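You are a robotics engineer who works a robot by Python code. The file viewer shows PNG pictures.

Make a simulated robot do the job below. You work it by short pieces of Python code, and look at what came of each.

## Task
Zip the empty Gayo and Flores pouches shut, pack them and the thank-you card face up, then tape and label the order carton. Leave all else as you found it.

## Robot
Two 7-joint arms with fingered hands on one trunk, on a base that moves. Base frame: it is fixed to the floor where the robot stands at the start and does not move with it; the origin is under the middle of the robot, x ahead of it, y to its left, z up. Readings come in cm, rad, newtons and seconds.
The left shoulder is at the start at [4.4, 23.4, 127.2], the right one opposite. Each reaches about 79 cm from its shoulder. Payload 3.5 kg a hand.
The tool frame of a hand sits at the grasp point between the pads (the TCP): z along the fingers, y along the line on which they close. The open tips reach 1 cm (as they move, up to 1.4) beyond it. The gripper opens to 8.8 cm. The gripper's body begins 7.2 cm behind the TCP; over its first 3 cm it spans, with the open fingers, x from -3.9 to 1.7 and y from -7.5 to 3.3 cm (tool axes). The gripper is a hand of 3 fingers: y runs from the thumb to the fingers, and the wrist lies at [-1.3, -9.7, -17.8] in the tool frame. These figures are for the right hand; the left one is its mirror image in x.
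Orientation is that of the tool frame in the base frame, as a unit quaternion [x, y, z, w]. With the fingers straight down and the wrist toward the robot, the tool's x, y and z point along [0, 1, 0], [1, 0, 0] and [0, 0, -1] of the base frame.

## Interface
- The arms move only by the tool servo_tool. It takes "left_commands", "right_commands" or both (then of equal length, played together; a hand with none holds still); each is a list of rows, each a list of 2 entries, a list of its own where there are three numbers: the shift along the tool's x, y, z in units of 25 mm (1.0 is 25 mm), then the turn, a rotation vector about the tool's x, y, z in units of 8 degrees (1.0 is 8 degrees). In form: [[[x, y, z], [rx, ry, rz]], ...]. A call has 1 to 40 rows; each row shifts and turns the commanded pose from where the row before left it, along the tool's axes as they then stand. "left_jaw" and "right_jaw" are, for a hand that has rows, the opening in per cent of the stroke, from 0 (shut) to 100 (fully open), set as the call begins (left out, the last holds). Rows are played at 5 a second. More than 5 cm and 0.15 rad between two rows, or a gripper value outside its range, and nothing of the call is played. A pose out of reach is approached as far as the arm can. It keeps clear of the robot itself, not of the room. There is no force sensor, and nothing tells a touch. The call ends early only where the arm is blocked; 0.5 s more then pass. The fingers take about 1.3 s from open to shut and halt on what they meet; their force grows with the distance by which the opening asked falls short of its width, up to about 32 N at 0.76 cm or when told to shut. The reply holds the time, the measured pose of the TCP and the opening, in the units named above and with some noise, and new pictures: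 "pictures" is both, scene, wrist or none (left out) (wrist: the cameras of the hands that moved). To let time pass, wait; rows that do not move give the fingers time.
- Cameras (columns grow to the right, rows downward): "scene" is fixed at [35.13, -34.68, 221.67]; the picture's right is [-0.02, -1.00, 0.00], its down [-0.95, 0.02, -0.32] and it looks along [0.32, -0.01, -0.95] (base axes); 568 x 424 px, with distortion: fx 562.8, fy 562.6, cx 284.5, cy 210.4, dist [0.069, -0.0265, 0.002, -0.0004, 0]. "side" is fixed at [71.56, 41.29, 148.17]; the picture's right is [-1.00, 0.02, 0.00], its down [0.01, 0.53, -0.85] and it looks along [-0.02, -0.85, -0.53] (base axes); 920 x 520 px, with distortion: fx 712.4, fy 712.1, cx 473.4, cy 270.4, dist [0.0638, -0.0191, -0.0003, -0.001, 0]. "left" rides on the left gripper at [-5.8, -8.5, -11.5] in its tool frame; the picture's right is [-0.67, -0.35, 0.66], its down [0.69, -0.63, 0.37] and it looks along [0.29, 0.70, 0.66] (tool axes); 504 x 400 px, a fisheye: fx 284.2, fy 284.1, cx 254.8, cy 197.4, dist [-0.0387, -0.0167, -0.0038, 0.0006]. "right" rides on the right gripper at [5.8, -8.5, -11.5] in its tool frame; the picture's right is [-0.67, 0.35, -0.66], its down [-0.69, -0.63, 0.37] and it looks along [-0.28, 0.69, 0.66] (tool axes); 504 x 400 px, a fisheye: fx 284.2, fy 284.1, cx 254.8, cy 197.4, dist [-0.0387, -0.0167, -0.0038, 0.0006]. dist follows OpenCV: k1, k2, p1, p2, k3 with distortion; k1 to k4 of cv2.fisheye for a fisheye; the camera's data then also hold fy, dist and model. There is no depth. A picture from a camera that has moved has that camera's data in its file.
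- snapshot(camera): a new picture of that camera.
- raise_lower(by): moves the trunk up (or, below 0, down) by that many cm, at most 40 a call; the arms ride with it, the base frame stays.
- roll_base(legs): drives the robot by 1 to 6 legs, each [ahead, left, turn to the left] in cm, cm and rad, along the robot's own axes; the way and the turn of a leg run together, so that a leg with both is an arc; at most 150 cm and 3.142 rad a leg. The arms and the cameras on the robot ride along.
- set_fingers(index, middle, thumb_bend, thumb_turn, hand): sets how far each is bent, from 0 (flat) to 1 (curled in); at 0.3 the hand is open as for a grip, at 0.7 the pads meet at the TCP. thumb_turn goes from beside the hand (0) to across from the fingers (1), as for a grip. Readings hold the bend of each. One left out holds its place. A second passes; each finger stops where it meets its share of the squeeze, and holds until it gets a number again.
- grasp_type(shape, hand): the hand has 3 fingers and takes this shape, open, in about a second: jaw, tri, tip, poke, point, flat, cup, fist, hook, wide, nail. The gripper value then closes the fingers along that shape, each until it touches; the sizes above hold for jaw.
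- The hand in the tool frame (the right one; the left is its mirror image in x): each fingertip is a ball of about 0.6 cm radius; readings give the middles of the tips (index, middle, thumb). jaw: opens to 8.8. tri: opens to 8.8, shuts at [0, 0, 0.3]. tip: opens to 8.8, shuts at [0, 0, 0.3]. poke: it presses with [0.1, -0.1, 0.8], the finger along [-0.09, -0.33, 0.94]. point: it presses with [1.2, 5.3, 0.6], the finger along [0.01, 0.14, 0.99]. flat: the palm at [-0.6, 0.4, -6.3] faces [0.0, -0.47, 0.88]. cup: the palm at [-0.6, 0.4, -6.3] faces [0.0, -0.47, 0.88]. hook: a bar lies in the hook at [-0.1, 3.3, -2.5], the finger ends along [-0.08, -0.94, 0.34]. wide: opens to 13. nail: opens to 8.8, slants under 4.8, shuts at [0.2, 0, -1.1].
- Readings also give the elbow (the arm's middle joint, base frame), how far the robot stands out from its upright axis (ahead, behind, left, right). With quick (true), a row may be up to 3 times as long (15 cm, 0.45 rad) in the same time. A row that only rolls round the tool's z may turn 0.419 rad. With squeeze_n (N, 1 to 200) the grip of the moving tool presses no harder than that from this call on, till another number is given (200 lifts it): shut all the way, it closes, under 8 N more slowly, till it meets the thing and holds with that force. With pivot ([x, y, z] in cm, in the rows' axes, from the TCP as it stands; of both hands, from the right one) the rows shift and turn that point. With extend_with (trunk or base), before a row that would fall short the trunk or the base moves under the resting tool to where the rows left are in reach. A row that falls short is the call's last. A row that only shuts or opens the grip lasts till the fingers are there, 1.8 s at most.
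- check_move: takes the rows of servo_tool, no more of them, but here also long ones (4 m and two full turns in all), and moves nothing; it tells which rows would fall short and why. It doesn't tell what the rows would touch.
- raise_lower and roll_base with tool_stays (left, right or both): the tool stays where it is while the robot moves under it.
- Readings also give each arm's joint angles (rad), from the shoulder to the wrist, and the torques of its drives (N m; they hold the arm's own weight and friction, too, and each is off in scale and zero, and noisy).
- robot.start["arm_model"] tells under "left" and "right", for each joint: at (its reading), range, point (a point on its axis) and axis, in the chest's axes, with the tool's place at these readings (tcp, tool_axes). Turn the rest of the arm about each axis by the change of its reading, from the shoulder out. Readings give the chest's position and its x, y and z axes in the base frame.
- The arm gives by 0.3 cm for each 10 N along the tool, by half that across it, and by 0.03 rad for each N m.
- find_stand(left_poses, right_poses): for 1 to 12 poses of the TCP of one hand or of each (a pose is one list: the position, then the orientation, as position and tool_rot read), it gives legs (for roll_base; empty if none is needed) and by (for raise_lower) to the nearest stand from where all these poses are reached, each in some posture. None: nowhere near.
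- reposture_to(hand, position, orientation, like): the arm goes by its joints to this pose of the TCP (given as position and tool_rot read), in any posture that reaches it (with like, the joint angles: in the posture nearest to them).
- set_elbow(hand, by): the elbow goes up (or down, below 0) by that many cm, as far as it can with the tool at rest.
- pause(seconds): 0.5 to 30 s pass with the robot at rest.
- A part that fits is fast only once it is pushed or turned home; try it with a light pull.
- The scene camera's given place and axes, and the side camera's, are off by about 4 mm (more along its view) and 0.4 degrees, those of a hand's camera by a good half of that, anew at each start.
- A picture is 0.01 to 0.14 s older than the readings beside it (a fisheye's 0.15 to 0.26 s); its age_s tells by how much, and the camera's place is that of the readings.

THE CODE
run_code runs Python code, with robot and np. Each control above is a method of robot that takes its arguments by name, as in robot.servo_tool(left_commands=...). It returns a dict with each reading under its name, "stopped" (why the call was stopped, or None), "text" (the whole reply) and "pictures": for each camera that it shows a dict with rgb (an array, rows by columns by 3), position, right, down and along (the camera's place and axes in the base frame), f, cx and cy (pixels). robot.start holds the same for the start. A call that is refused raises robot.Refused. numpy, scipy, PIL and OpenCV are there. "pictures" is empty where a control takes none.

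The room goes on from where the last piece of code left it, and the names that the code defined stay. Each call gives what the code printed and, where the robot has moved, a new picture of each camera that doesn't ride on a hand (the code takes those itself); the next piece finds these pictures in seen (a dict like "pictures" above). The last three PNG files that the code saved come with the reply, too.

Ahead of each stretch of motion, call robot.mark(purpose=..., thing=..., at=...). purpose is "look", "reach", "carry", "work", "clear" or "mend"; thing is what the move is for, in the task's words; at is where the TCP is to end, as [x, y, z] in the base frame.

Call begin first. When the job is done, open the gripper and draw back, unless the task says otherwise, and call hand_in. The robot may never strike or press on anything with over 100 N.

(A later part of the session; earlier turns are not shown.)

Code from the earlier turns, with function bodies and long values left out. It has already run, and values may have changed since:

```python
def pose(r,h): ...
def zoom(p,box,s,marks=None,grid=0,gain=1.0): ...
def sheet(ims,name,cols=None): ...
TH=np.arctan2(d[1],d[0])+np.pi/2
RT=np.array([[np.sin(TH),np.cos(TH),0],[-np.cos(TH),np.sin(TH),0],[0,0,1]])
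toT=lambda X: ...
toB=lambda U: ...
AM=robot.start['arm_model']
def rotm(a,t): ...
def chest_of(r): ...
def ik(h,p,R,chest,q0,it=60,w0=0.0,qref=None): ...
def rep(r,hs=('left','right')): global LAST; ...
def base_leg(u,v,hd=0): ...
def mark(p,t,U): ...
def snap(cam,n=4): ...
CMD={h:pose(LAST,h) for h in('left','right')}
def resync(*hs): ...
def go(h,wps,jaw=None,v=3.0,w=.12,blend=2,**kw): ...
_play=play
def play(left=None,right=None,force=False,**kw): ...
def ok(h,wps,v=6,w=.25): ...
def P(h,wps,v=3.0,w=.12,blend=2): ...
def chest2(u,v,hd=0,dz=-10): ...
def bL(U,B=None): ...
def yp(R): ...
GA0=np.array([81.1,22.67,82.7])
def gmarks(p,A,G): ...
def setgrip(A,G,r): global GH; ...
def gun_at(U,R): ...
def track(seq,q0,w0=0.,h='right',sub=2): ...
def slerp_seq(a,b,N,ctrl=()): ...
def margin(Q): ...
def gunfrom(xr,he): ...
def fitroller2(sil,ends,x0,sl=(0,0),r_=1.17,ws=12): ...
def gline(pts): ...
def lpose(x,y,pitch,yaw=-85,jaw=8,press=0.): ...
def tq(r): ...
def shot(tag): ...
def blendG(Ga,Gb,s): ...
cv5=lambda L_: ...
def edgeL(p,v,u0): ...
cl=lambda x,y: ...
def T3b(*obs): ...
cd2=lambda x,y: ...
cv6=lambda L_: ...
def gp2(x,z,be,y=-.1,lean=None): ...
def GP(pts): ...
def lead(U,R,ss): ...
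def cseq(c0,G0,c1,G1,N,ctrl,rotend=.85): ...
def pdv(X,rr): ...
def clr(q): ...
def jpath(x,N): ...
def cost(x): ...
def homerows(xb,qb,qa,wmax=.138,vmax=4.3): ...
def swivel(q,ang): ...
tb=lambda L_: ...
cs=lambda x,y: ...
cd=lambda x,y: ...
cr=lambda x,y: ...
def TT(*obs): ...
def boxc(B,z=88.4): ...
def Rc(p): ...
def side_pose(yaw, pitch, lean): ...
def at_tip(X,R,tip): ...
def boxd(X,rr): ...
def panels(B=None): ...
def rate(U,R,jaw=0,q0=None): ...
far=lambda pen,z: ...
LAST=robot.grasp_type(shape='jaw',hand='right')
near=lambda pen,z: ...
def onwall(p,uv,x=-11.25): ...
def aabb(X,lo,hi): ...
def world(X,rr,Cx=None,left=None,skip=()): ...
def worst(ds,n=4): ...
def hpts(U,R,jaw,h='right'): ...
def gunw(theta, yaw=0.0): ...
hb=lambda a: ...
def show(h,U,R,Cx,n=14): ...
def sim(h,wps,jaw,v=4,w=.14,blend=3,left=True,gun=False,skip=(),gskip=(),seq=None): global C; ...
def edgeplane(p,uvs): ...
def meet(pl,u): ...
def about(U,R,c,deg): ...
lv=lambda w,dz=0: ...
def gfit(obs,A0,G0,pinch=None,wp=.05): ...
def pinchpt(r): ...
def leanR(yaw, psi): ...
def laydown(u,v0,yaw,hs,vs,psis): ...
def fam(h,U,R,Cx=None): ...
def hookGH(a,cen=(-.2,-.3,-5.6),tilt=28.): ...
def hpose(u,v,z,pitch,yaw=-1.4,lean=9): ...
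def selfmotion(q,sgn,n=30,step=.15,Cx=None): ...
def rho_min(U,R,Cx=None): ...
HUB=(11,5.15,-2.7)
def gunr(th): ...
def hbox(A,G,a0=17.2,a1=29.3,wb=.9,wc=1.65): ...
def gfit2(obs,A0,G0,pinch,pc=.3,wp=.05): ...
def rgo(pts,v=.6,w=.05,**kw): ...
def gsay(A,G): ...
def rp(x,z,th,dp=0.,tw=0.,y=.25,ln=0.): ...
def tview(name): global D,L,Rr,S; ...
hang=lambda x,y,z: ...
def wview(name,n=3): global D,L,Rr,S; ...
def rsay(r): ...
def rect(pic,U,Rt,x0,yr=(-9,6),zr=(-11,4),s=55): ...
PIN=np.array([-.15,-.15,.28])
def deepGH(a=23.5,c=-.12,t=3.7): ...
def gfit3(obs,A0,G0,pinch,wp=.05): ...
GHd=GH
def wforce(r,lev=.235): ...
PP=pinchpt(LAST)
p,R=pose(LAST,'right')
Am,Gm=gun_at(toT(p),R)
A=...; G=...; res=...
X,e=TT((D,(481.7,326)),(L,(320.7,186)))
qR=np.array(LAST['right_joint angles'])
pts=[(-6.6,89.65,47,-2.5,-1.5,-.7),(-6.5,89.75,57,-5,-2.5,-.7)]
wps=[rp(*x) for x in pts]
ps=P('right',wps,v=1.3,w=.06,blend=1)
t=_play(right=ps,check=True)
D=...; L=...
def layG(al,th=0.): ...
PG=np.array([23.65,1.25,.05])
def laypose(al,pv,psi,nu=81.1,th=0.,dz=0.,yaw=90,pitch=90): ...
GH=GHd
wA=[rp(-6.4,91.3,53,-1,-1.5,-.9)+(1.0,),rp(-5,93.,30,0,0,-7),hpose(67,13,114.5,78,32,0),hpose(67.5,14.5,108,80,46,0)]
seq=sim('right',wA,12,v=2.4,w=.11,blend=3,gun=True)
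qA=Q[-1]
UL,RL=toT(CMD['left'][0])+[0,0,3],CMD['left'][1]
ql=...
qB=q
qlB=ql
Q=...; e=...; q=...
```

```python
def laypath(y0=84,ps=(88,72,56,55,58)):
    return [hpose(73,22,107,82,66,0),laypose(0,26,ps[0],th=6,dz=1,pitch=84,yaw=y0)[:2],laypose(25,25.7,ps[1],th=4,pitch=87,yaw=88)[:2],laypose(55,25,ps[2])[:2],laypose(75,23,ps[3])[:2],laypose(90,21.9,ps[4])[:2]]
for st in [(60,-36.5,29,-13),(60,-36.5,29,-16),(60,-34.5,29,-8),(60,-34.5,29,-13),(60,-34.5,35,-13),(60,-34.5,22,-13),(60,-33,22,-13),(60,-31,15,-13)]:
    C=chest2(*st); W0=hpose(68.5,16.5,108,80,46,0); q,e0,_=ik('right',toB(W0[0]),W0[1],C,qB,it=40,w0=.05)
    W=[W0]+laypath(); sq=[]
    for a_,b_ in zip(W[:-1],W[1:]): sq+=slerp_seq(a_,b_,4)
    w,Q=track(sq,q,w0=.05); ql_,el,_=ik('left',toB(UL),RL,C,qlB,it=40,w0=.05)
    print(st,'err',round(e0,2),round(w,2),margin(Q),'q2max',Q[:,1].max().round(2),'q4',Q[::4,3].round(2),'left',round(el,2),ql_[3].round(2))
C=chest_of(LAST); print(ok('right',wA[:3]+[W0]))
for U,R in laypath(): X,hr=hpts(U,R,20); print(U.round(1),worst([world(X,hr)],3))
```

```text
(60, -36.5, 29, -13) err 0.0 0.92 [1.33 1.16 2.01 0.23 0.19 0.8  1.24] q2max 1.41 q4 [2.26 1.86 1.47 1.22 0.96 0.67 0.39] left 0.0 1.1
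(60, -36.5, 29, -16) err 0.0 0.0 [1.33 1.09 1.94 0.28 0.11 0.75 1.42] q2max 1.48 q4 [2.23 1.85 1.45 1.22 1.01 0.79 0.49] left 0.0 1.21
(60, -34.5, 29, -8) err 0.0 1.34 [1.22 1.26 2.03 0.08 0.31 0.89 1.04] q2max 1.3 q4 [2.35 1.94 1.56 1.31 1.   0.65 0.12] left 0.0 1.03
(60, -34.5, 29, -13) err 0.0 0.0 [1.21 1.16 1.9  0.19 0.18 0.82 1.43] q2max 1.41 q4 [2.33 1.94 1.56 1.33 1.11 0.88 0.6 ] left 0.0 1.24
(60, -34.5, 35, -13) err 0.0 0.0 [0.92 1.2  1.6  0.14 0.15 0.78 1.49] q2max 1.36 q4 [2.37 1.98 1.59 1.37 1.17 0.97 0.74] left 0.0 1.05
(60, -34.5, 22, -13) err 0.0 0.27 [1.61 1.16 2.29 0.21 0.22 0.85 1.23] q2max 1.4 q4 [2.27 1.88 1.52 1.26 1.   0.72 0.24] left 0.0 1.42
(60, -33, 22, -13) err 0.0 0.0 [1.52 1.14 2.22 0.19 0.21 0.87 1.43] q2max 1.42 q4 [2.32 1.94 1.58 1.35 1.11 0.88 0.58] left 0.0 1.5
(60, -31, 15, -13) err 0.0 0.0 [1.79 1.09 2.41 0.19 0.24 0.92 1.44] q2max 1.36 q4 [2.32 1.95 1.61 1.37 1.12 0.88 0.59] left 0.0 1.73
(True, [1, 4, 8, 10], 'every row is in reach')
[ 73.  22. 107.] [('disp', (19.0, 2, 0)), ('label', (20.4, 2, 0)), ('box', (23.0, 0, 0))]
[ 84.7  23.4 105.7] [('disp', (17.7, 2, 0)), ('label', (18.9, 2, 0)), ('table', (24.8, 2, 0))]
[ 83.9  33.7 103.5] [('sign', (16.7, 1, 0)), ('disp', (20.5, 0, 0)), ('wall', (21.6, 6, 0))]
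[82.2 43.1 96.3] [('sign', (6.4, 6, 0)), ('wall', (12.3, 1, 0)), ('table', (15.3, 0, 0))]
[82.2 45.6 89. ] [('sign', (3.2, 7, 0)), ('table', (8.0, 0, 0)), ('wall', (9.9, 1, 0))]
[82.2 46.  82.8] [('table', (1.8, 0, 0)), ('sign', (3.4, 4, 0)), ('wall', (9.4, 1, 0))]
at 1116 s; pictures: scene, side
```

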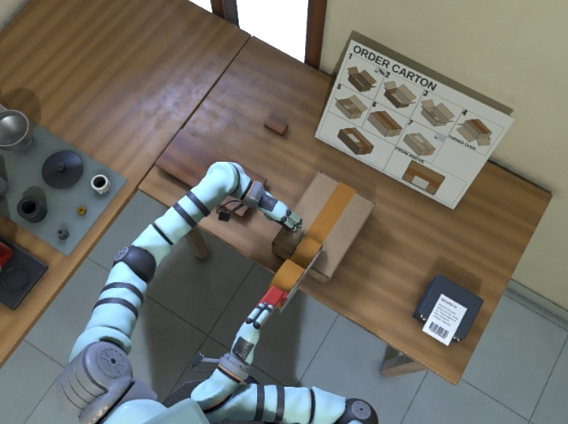

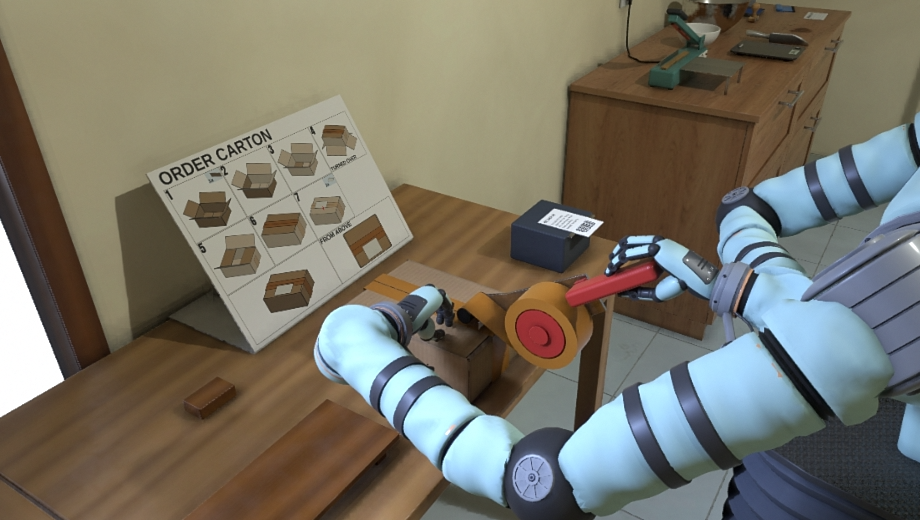

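```python
W0=hpose(68.5,16.5,108,80,46,0); wA=[rp(-6.4,91.3,53,-1,-1.5,-.9)+(.9,),rp(-5,93.,30,0,0,-7),hpose(67.5,14,114.5,78,32,0),W0+(1.8,)]
pr=P('right',wA,v=2.4,w=.11,blend=3)
UL0=toT(CMD['left'][0]); UL1=UL0+[-.5,0,4.5]
pl=[CMD['left']]*3+P('left',[(UL1,CMD['left'][1])],v=1.0,blend=1)
mark('carry','tape gun',W0[0])
r=play(right=pr,left=pl,quiet=True); rsay(r); print(r['right_joint angles'])
S,D,L,Rr=snap('scene',3),snap('side',3),snap('left',2),snap('right',2)
p,R=pose(LAST,'right'); Am,Gm=gun_at(toT(p),R)
sheet([zoom(D,(340,90,620,410),3.,marks=gmarks(D,Am,Gm)[::3],grid=20,gain=1.5),zoom(L,(0,0,504,400),1.9,gain=1.5),zoom(Rr,(0,100,400,400),2.1,gain=1.5),zoom(S,(260,160,440,320),5,grid=10,gain=1.3)],'b.png',2)
```

```text
t 1121.1 None off [ 0.18 -0.15 -0.04] rot [-0.1  -0.08 -0.6 ] tips [[0.51, 1.16, 0.39], [-0.83, 1.15, 0.2], [-0.07, -1.71, 0.24]] tq [18.21, 5.64, 4.91, 4.02, 0.32, 0.88, 0.11] Loff [-0.15 -0.05  0.07]
[1.363, 0.457, -0.44, 1.054, 1.623, -1.518, 0.091]
at 1121 s; pictures: scene, side, b.png
```

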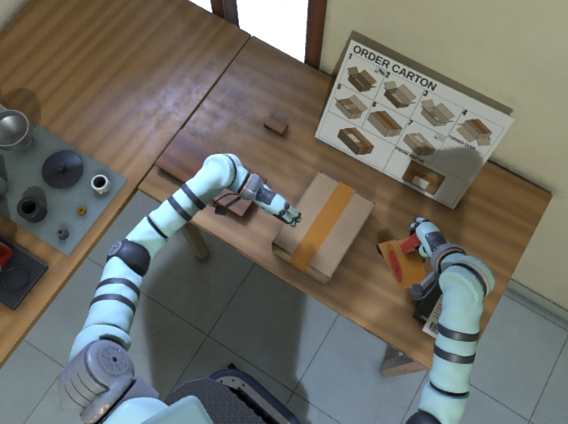

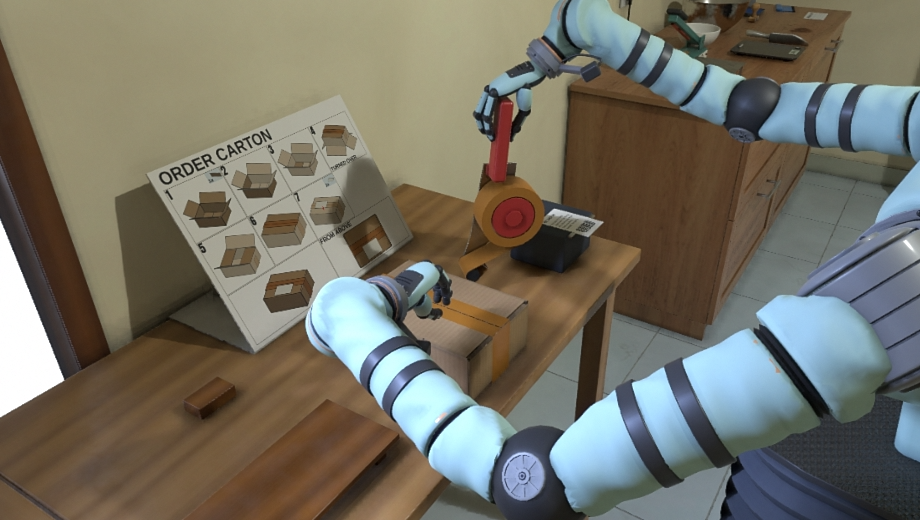

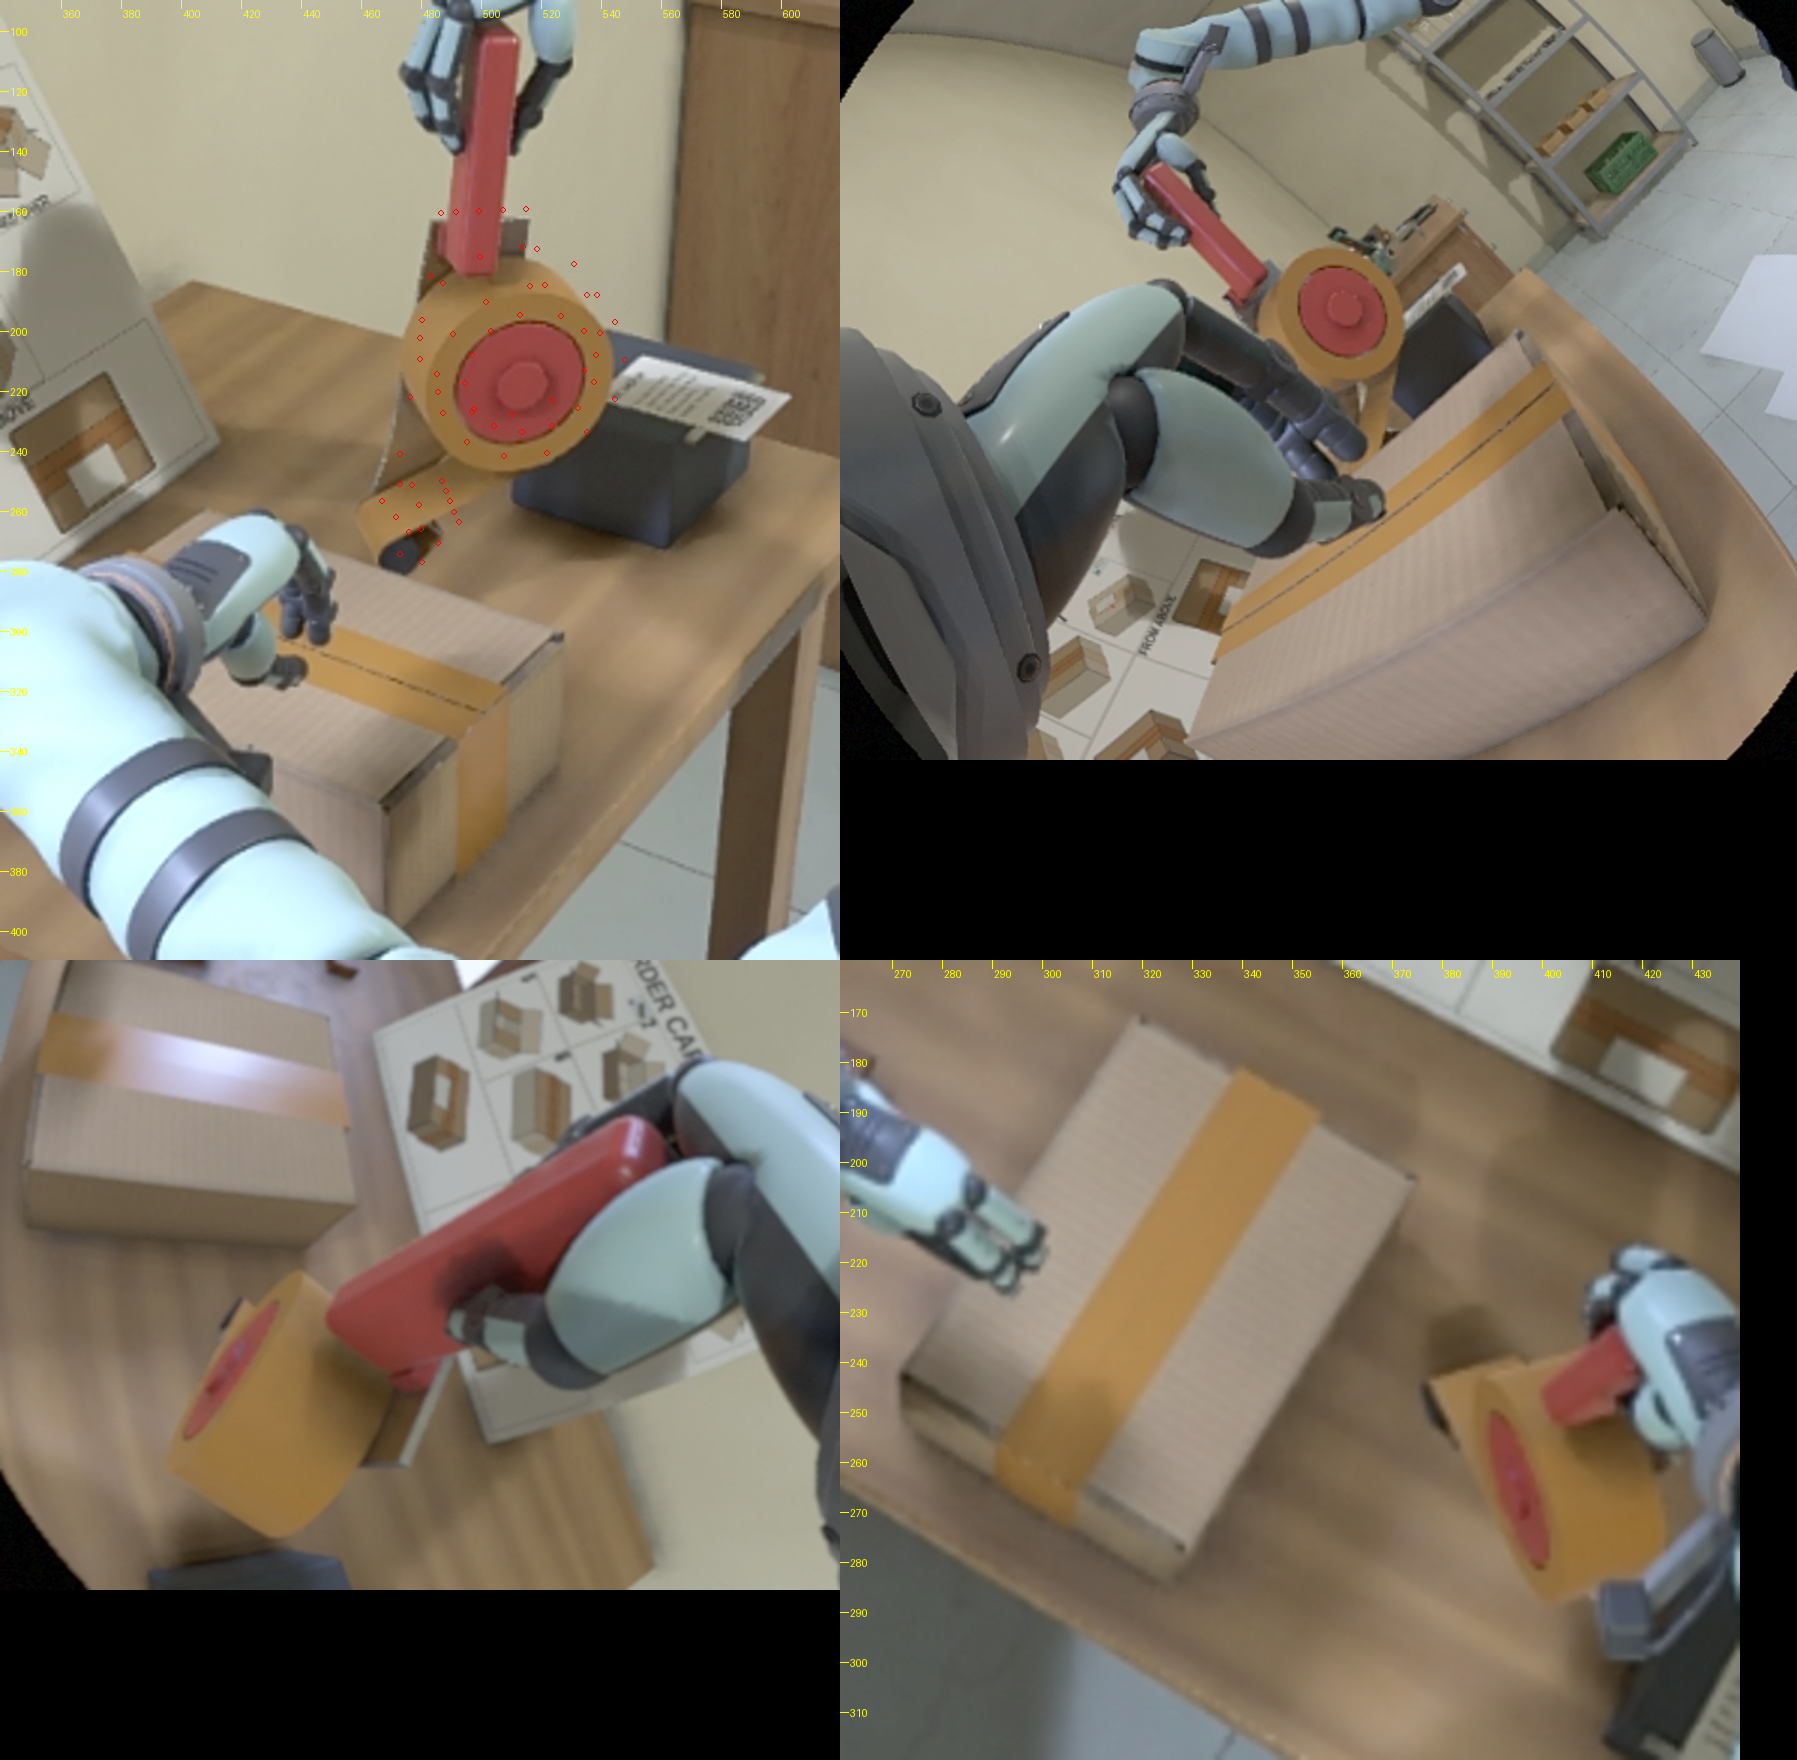

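```python
leg=base_leg(60,-34.8,29); print(leg)
mark('carry','tape gun',toT(CMD['right'][0]))
r=robot.roll_base(legs=[leg],tool_stays='both'); rep(r); print(r['stopped'],r['right_fingertips'])
x,y,a=r['robot x, y, heading']; print(toT([x,y,0]),np.degrees(a-TH))
if not r['stopped']:
    r=robot.raise_lower(by=-5.5,tool_stays='both'); rep(r); print(r['stopped'],r['trunk travel left (down, up)'],r['chest position'])
C=chest_of(LAST)
for h in('left','right'): print(h,'off',(pose(LAST,h)[0]-CMD[h][0])@RT,LAST[h+'_joint angles'])
resync()
S,D,L,Rr=snap('scene',2),snap('side',3),snap('left',2),snap('right',2)
sheet([zoom(D,(400,60,600,300),4.,grid=10,gain=1.5),zoom(L,(150,50,400,300),3.6,gain=1.5,grid=20),zoom(Rr,(0,100,400,400),2.1,gain=1.5,grid=20),zoom(S,(350,200,470,320),6,grid=10,gain=1.3)],'c.png',2)
```

```text
[12.774575998552715, -8.035012308618269, 0.6527696054615141]
t 1126.9 stopped: None
  left tcp [42.05  9.85 93.82] z [ 0.57  0.04 -0.82] y [0.82 0.08 0.57] w 0.72 bend [0.67, 0.67, 0.66, 1.0] 
     q [ 1.03  0.25 -0.55  1.06  2.43 -1.72 -0.83] elb [ 23. -19. 101.]
  right tcp [ 68.58  16.54 108.06] z [-0.12  0.12 -0.99] y [-0.71  0.69  0.17] w 1.6 bend [0.66, 0.66, 0.6, 1.0] 
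     q [ 0.13  1.33  0.41  2.35  1.78 -1.57  0.92] elb [102.  -1. 111.]
None [[0.52, 1.14, 0.19], [-0.79, 1.3, 0.17], [-0.07, -1.54, 0.22]]
[ 59.79 -34.34   0.  ] 29.3569753117566
t 1128.5 stopped: None
  left tcp [42.01  9.94 93.98] z [ 0.57  0.04 -0.82] y [0.82 0.08 0.57] w 0.72 bend [0.67, 0.67, 0.66, 1.0] 
     q [ 1.1   0.34 -0.53  1.3   2.43 -1.67 -0.65] elb [ 20. -18.  96.]
  right tcp [ 68.72  16.44 108.05] z [-0.12  0.12 -0.99] y [-0.71  0.69  0.17] w 1.61 bend [0.66, 0.67, 0.58, 1.0] 
     q [ 0.15  1.46  0.65  2.33  2.01 -1.65  0.99] elb [102.   1. 109.]
None [-19.5, 25.9] [30.36, -28.59, 111.75]
left off [-0.23  0.06  0.09] [1.101, 0.344, -0.534, 1.302, 2.429, -1.667, -0.646]
right off [ 0.22 -0.06  0.05] [0.147, 1.457, 0.649, 2.332, 2.012, -1.646, 0.988]
at 1128 s; pictures: scene, side, c.png
```

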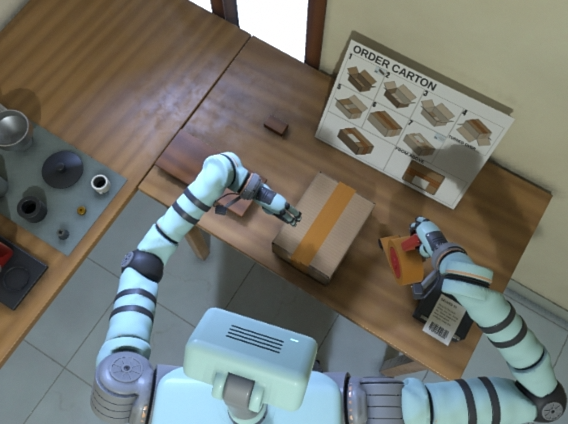

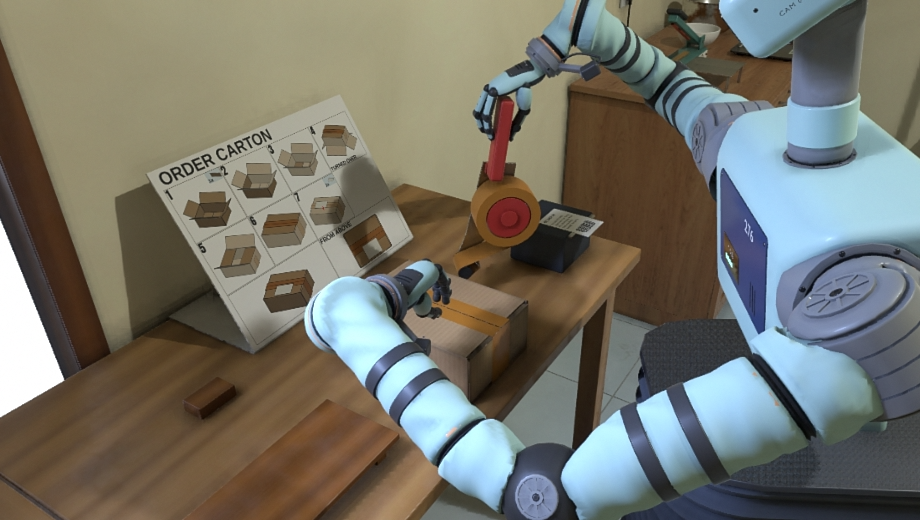

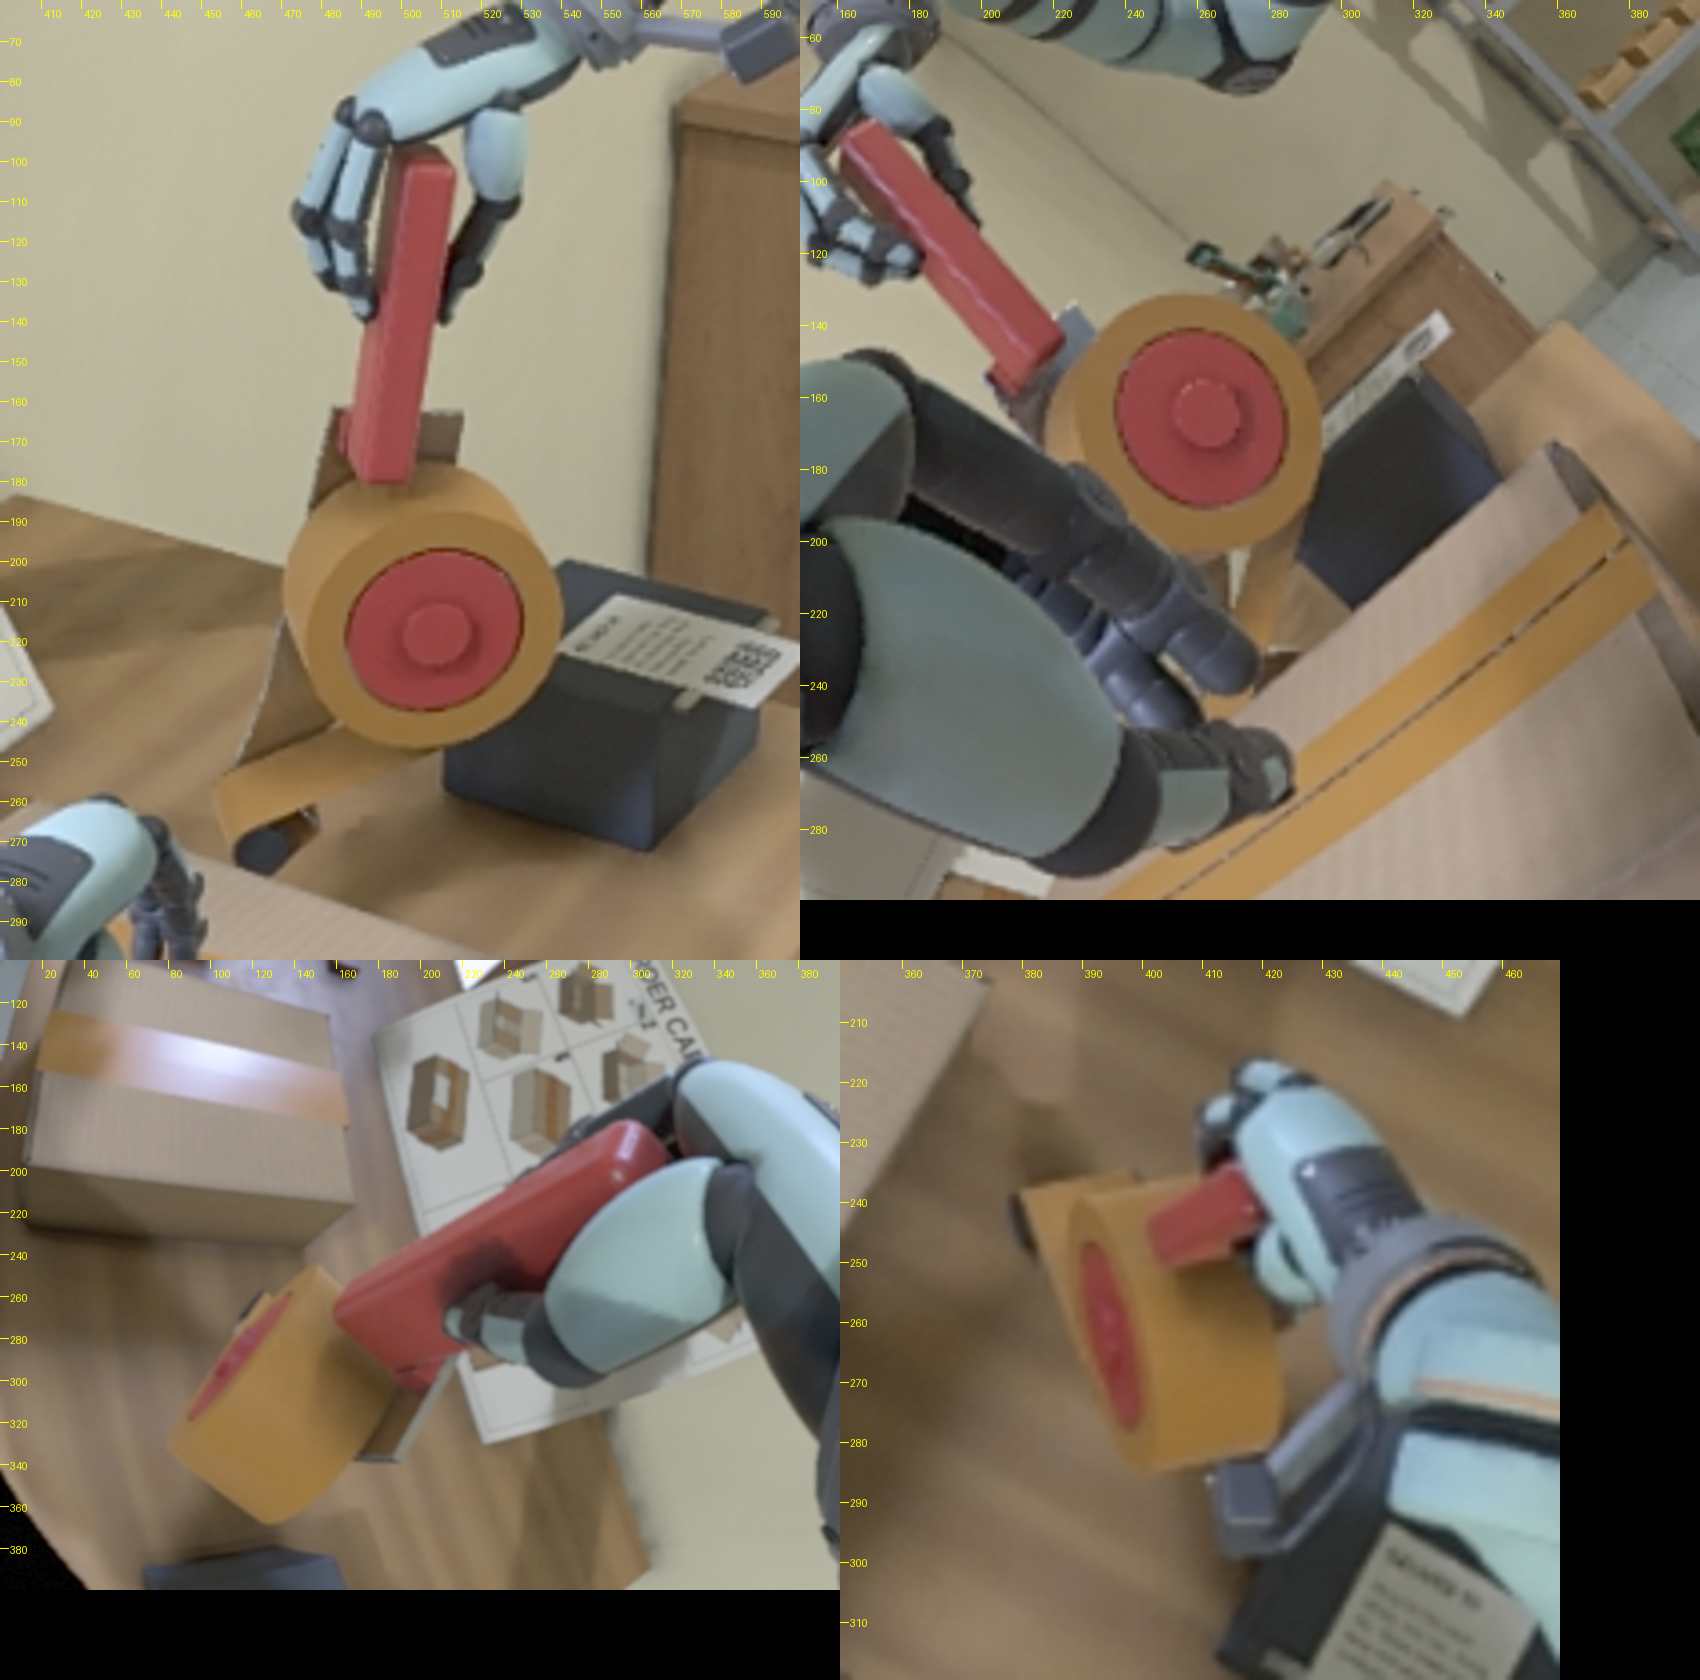

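```python
PP=pinchpt(LAST); p,R=pose(LAST,'right'); Am,Gm=gun_at(toT(p),R)
A,G,res=gfit2([(D,(464.7,271.7),'rt'),(D,(509,218),HUB),(D,(515,162.5),'pc2'),(D,(482.5,162),'pc1'),(L,(262.5,164),HUB,.6),(S,(394.7,262),HUB,.8),(S,(379.3,243.5),'rt',.5),(Rr,(189,337.5),'pc2',.3)],Am,Gm,PP,pc=.1)
print(A.round(2),Am.round(2),res,((PP-A)@G).round(2)); print(G.round(3)); print('lean b',np.degrees(np.arcsin(-G[2,1])).round(1),'tilt c',np.degrees(np.arcsin(G[2,2])).round(1),'yaw',np.degrees(np.arctan2(G[1,2],G[0,2])).round(1),yp(R))
setgrip(A,G,LAST); print(GH); PG=(PP-A)@G
Wh=laypose(0,26,88,th=7,dz=1.2,pitch=88,yaw=84); print(Wh[0].round(1),Wh[2].round(1),'with this grip:',gun_at(Wh[0],Wh[1])[0].round(1))
wps=[hpose(73.5,22.5,107.5,83,68,0),Wh[:2]+(1.6,)]
seq=sim('right',wps,12,v=2.,w=.1,blend=3,gun=True); print(ok('right',wps+laypath()[2:]))
```

```text
[64.35 20.85 85.02] [67.03 19.48 84.47] [-0.2  0.8 -0.  -0.3  0.1  0.2  0.5 -0.8  0.3  0.4 -0.1  0.4  0.1 -0.3  0.4  0.6  0.6  0.3] [23.67  1.28  0.14]
[[ 0.15  0.7   0.7 ]
 [-0.16 -0.68  0.71]
 [ 0.98 -0.22  0.01]]
lean b 12.7 tilt c 0.5 yaw 45.5 (np.float64(45.8), np.float64(80.4))
(array([-0.02,  2.27, 23.74]), array([[ 0.01,  0.  , -1.  ],
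       [-0.05, -1.  , -0.  ],
       [-1.  ,  0.05, -0.01]]))
[ 85.1  23.5 105.9] [81.1 23.5 82.2] with this grip: [82.1 24.6 82.2]
rows 15 err 0.00 margin [1.12 1.09 1.85 0.18 0.16 0.84 2.01] end q [-0.04  1.48  0.71  1.56  2.7  -2.02 -0.22] max dq 0.18
 hand [('disp', (17.9, 2, 14)), ('label', (19.1, 0, 13)), ('chest', (19.6, 17, 0)), ('box', (21.8, 0, 0))]
 arm [('disp', (19.0, 0, 4)), ('label', (19.3, 0, 4)), ('table', (23.3, 0, 3))]
 gun [('table', (1.1, 0, 14)), ('disp', (1.3, 17, 7)), ('label', (4.6, 15, 6)), ('box', (5.5, 0, 0))]
(True, [2, 4, 6, 8, 10, 12], 'every row is in reach')
at 1128 s; pictures: scene, side
```

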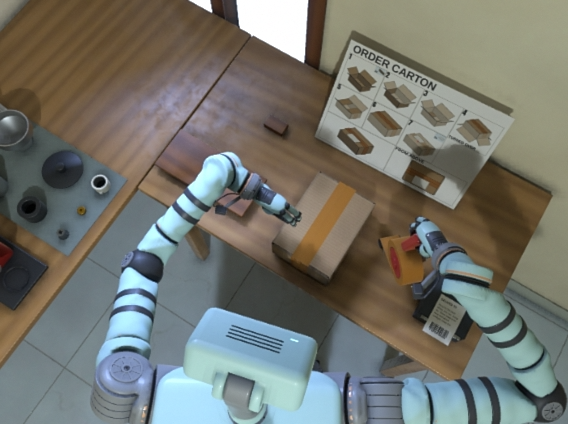

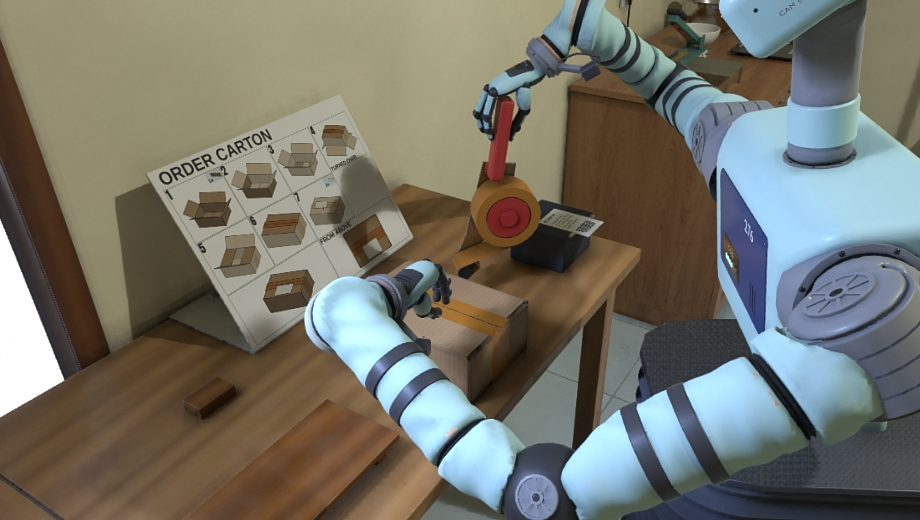

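```python
Wh=laypose(0,26.7,89,th=7.5,dz=1.2,pitch=87,yaw=85)
wps=[hpose(72.5,24.3,107.5,83,72,0),Wh[:2]+(1.6,)]
seq=sim('right',wps,12,v=2.,w=.1,blend=3,gun=True)
mark('carry','tape gun',Wh[0])
r=go('right',wps,v=2.,w=.1,blend=3,quiet=True); rsay(r); print(r['right_joint angles'])
def hview(name):
    global S,D,L,Rr
    S,D,L,Rr=snap('scene',2),snap('side',3),snap('left',2),snap('right',2)
    p,R=pose(LAST,'right'); Am,Gm=gun_at(toT(p),R)
    sheet([zoom(D,(380,40,560,260),4.3,grid=10,gain=1.5),zoom(L,(140,60,340,260),4.4,gain=1.6,grid=20),zoom(Rr,(0,100,400,400),2.3,gain=1.5,grid=20),zoom(S,(420,170,568,310),6,grid=10,gain=1.4)],name,2)
hview('a.png')
```

```text
rows 16 err 0.00 margin [1.18 1.08 1.91 0.18 0.13 0.81 2.01] end q [ 0.03  1.49  0.65  1.5   2.74 -2.05 -0.23] max dq 0.18
 hand [('disp', (18.1, 2, 14)), ('label', (19.4, 0, 14)), ('chest', (19.7, 17, 0)), ('box', (21.8, 0, 0))]
 arm [('disp', (18.7, 0, 6)), ('label', (19.1, 0, 7)), ('table', (23.6, 0, 8))]
 gun [('table', (1.2, 0, 14)), ('disp', (2.3, 17, 10)), ('box', (5.4, 0, 0)), ('label', (6.1, 15, 8))]
t 1132.5 None off [-0.23 -0.06 -0.02] rot [ 0.17 -0.02  0.21] tips [[0.41, 1.22, 0.32], [-0.98, 1.2, 0.13], [0.01, -1.65, 0.21]] tq [5.34, 13.91, 6.02, 1.5, 0.57, 0.67, 0.1] Loff [ 0.01  0.02 -0.14]
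[0.12, 1.419, 0.679, 1.527, 2.735, -2.183, -0.105]
at 1132 s; pictures: scene, side, a.png
```

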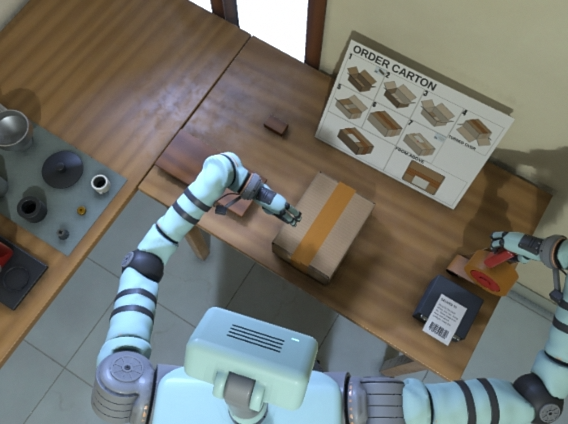

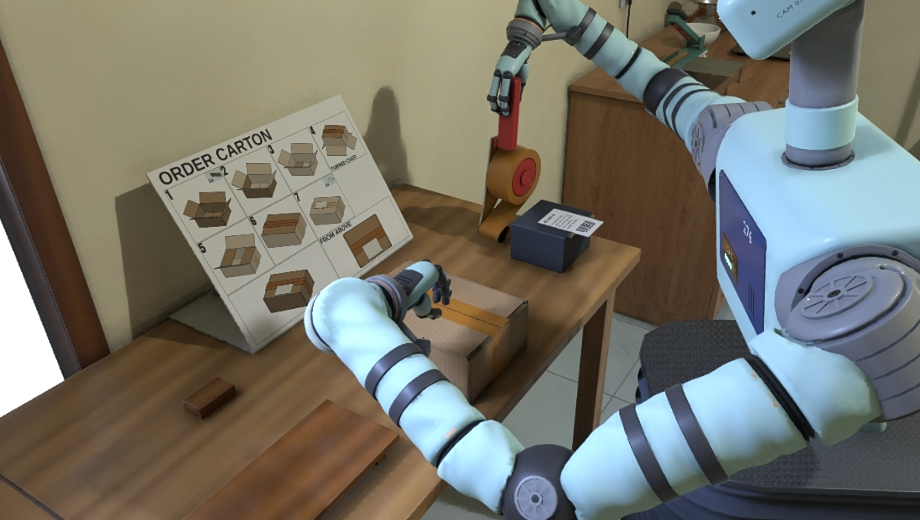

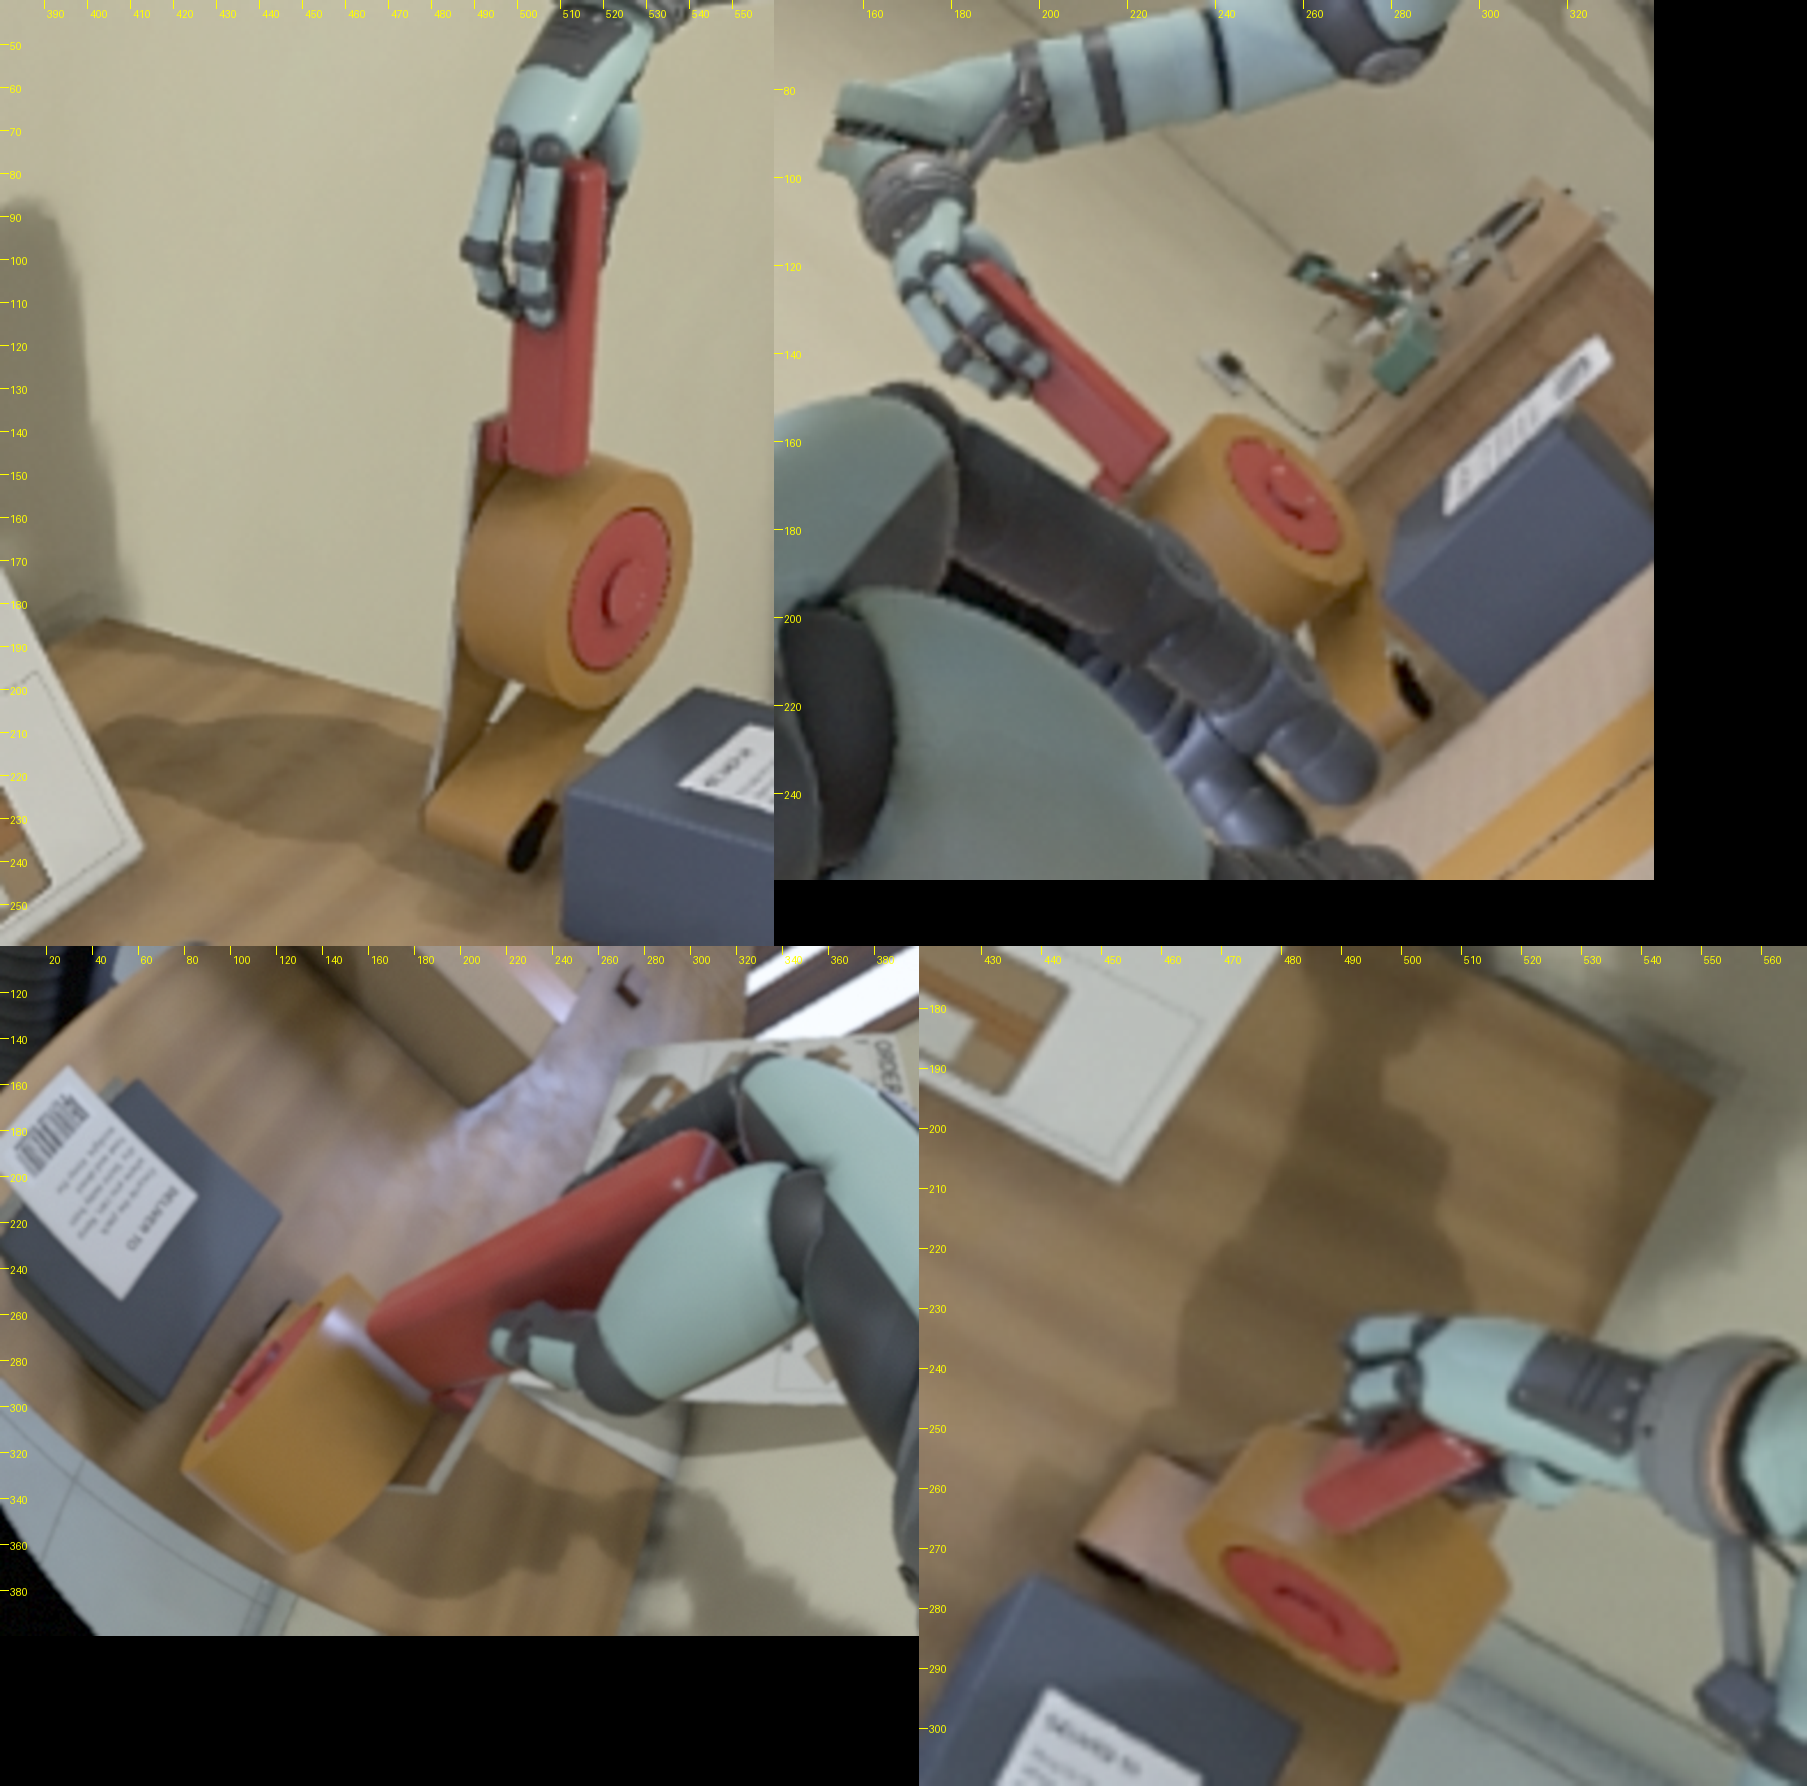

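```python
PP=pinchpt(LAST); p,R=pose(LAST,'right'); Am,Gm=gun_at(toT(p),R)
A,G,res=gfit2([(D,(502.3,235.8),'rt'),(D,(525.5,177.5),HUB),(D,(491.3,138),'pc1'),(L,(256.3,172.5),HUB,.6),(L,(285,216.5),'rt',.6),(S,(484.3,281.5),HUB,.8),(S,(449.5,271.7),'rt',.7),(Rr,(189.5,337),'pc2',.3)],Am,Gm,PP,pc=.1)
print(A.round(2),Am.round(2),res,((PP-A)@G).round(2)); print(G.round(3)); print('lean b',np.degrees(np.arcsin(-G[2,1])).round(1),'tilt c',np.degrees(np.arcsin(G[2,2])).round(1),'yaw',np.degrees(np.arctan2(G[1,2],G[0,2])).round(1),yp(R))
print('pivot',(A+G@[0,0,2.5]-[0,0,1.2]).round(2),'other end',(A+G@[0,0,-2.5]-[0,0,1.2]).round(2),'home',GA0, toT(p).round(2))
```

```text
[81.48 24.9  82.19] [81.61 24.83 82.22] [-0.2  0.9 -0.  -0.7 -0.  -0.5  0.3 -0.8  0.3  1.2  0.   0.  -0.1  0.5  0.2  0.4  0.1  0.1] [23.68  1.19  0.12]
[[ 0.11  0.98  0.15]
 [-0.02 -0.15  0.99]
 [ 0.99 -0.11  0.01]]
lean b 6.5 tilt c 0.4 yaw 81.5 (np.float64(85.2), np.float64(87.0))
pivot [81.85 27.37 81.01] other end [81.11 22.42 80.97] home [81.1  22.67 82.7 ] [ 85.07  24.14 105.81]
at 1132 s; pictures: none, as the robot has not moved
```

```python
PG=np.array([23.68,1.2,.12]); NU=81.7
st1=[laypose(2,27.3,88,nu=NU,th=6,dz=-.05,pitch=87,yaw=86)[:2]+(.6,),laypose(10,27.3,83,nu=NU,th=5.5,dz=-.12,pitch=87.5,yaw=88)[:2],laypose(22,27.3,74,nu=NU,th=4,dz=-.15,pitch=88,yaw=90)[:2],laypose(34,27.3,65,nu=NU,th=2.5,dz=-.15,pitch=89,yaw=92)[:2],laypose(46,27.3,58,nu=NU,th=1,dz=-.15,pitch=90,yaw=93)[:2]]
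def lowpose(z,psi,u=82.7,v=46.4,yaw=93,pitch=90):
    R=rotm(RT@[0,1,0],np.radians(90-pitch))@leanR(yaw,psi); return np.array([u,v,z])-(RT.T@R)@PIN,R
st2=[laypose(55,27.2,55,nu=NU,dz=-.1,yaw=93)[:2],lowpose(91,55),lowpose(85,57),lowpose(82.75,58)]
for w_ in st1+st2: print(w_[0].round(1))
seq=sim('right',st1+st2,12,v=1.6,w=.07,blend=1); o_=ok('right',st1+st2); print(o_)
if o_[0]:
    mark('carry','tape gun',st2[-1][0])
    r=go('right',st1,v=1.6,w=.07,blend=1,quiet=True); rsay(r); print(r['right_joint angles'])
    S,D,L,Rr=snap('scene',2),snap('side',3),snap('left',1),snap('right',1)
    _,_,Am,Gm=laypose(46,27.3,58,nu=NU,th=1)
    sheet([zoom(D,(370,60,560,260),4.6,grid=10,gain=1.5,marks=gmarks(D,Am,Gm)[::2]),zoom(S,(420,130,568,300),5.4,grid=10,gain=1.4,marks=gmarks(S,Am,Gm)[::2]),zoom(Rr,(0,0,504,400),1.8,gain=1.5,grid=20)],'b.png',2)
```

```text
[ 85.2  25.6 104.8]
[ 85.   29.1 104.7]
[ 84.4  34.1 103.8]
[ 83.8  38.9 101.8]
[83.2 43.2 98.8]
[82.8 45.4 96.1]
[82.6 46.1 91.1]
[82.6 46.1 85.2]
[82.6 46.1 82.9]
rows 27 err 0.00 margin [1.26 1.09 1.89 0.55 0.13 0.68 1.41] end q [ 0.83  0.91  0.4   0.58  1.65 -1.58 -1.59] max dq 0.08
 hand [('table', (1.9, 0, 26)), ('sign', (3.6, 7, 22)), ('wall', (9.4, 1, 21)), ('disp', (13.7, 17, 26))]
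 arm [('label', (6.2, 0, 24)), ('disp', (6.4, 0, 24)), ('table', (13.9, 0, 24))]
(True, [1, 2, 3, 4, 5, 6, 7, 8, 9], 'every row is in reach')
t 1136.1 None off [-0.18 -0.16  0.33] rot [0.04 1.   0.01] tips [[0.3, 1.42, 0.3], [-0.93, 0.75, -0.02], [0.98, -1.6, 0.25]] tq [8.36, 9.48, 0.84, 3.57, -0.05, -0.32, -0.1] Loff [ 0.04 -0.04 -0.1 ]
[0.789, 1.042, 0.48, 1.049, 1.876, -1.981, -0.997]
at 1136 s; pictures: scene, side, b.png
```

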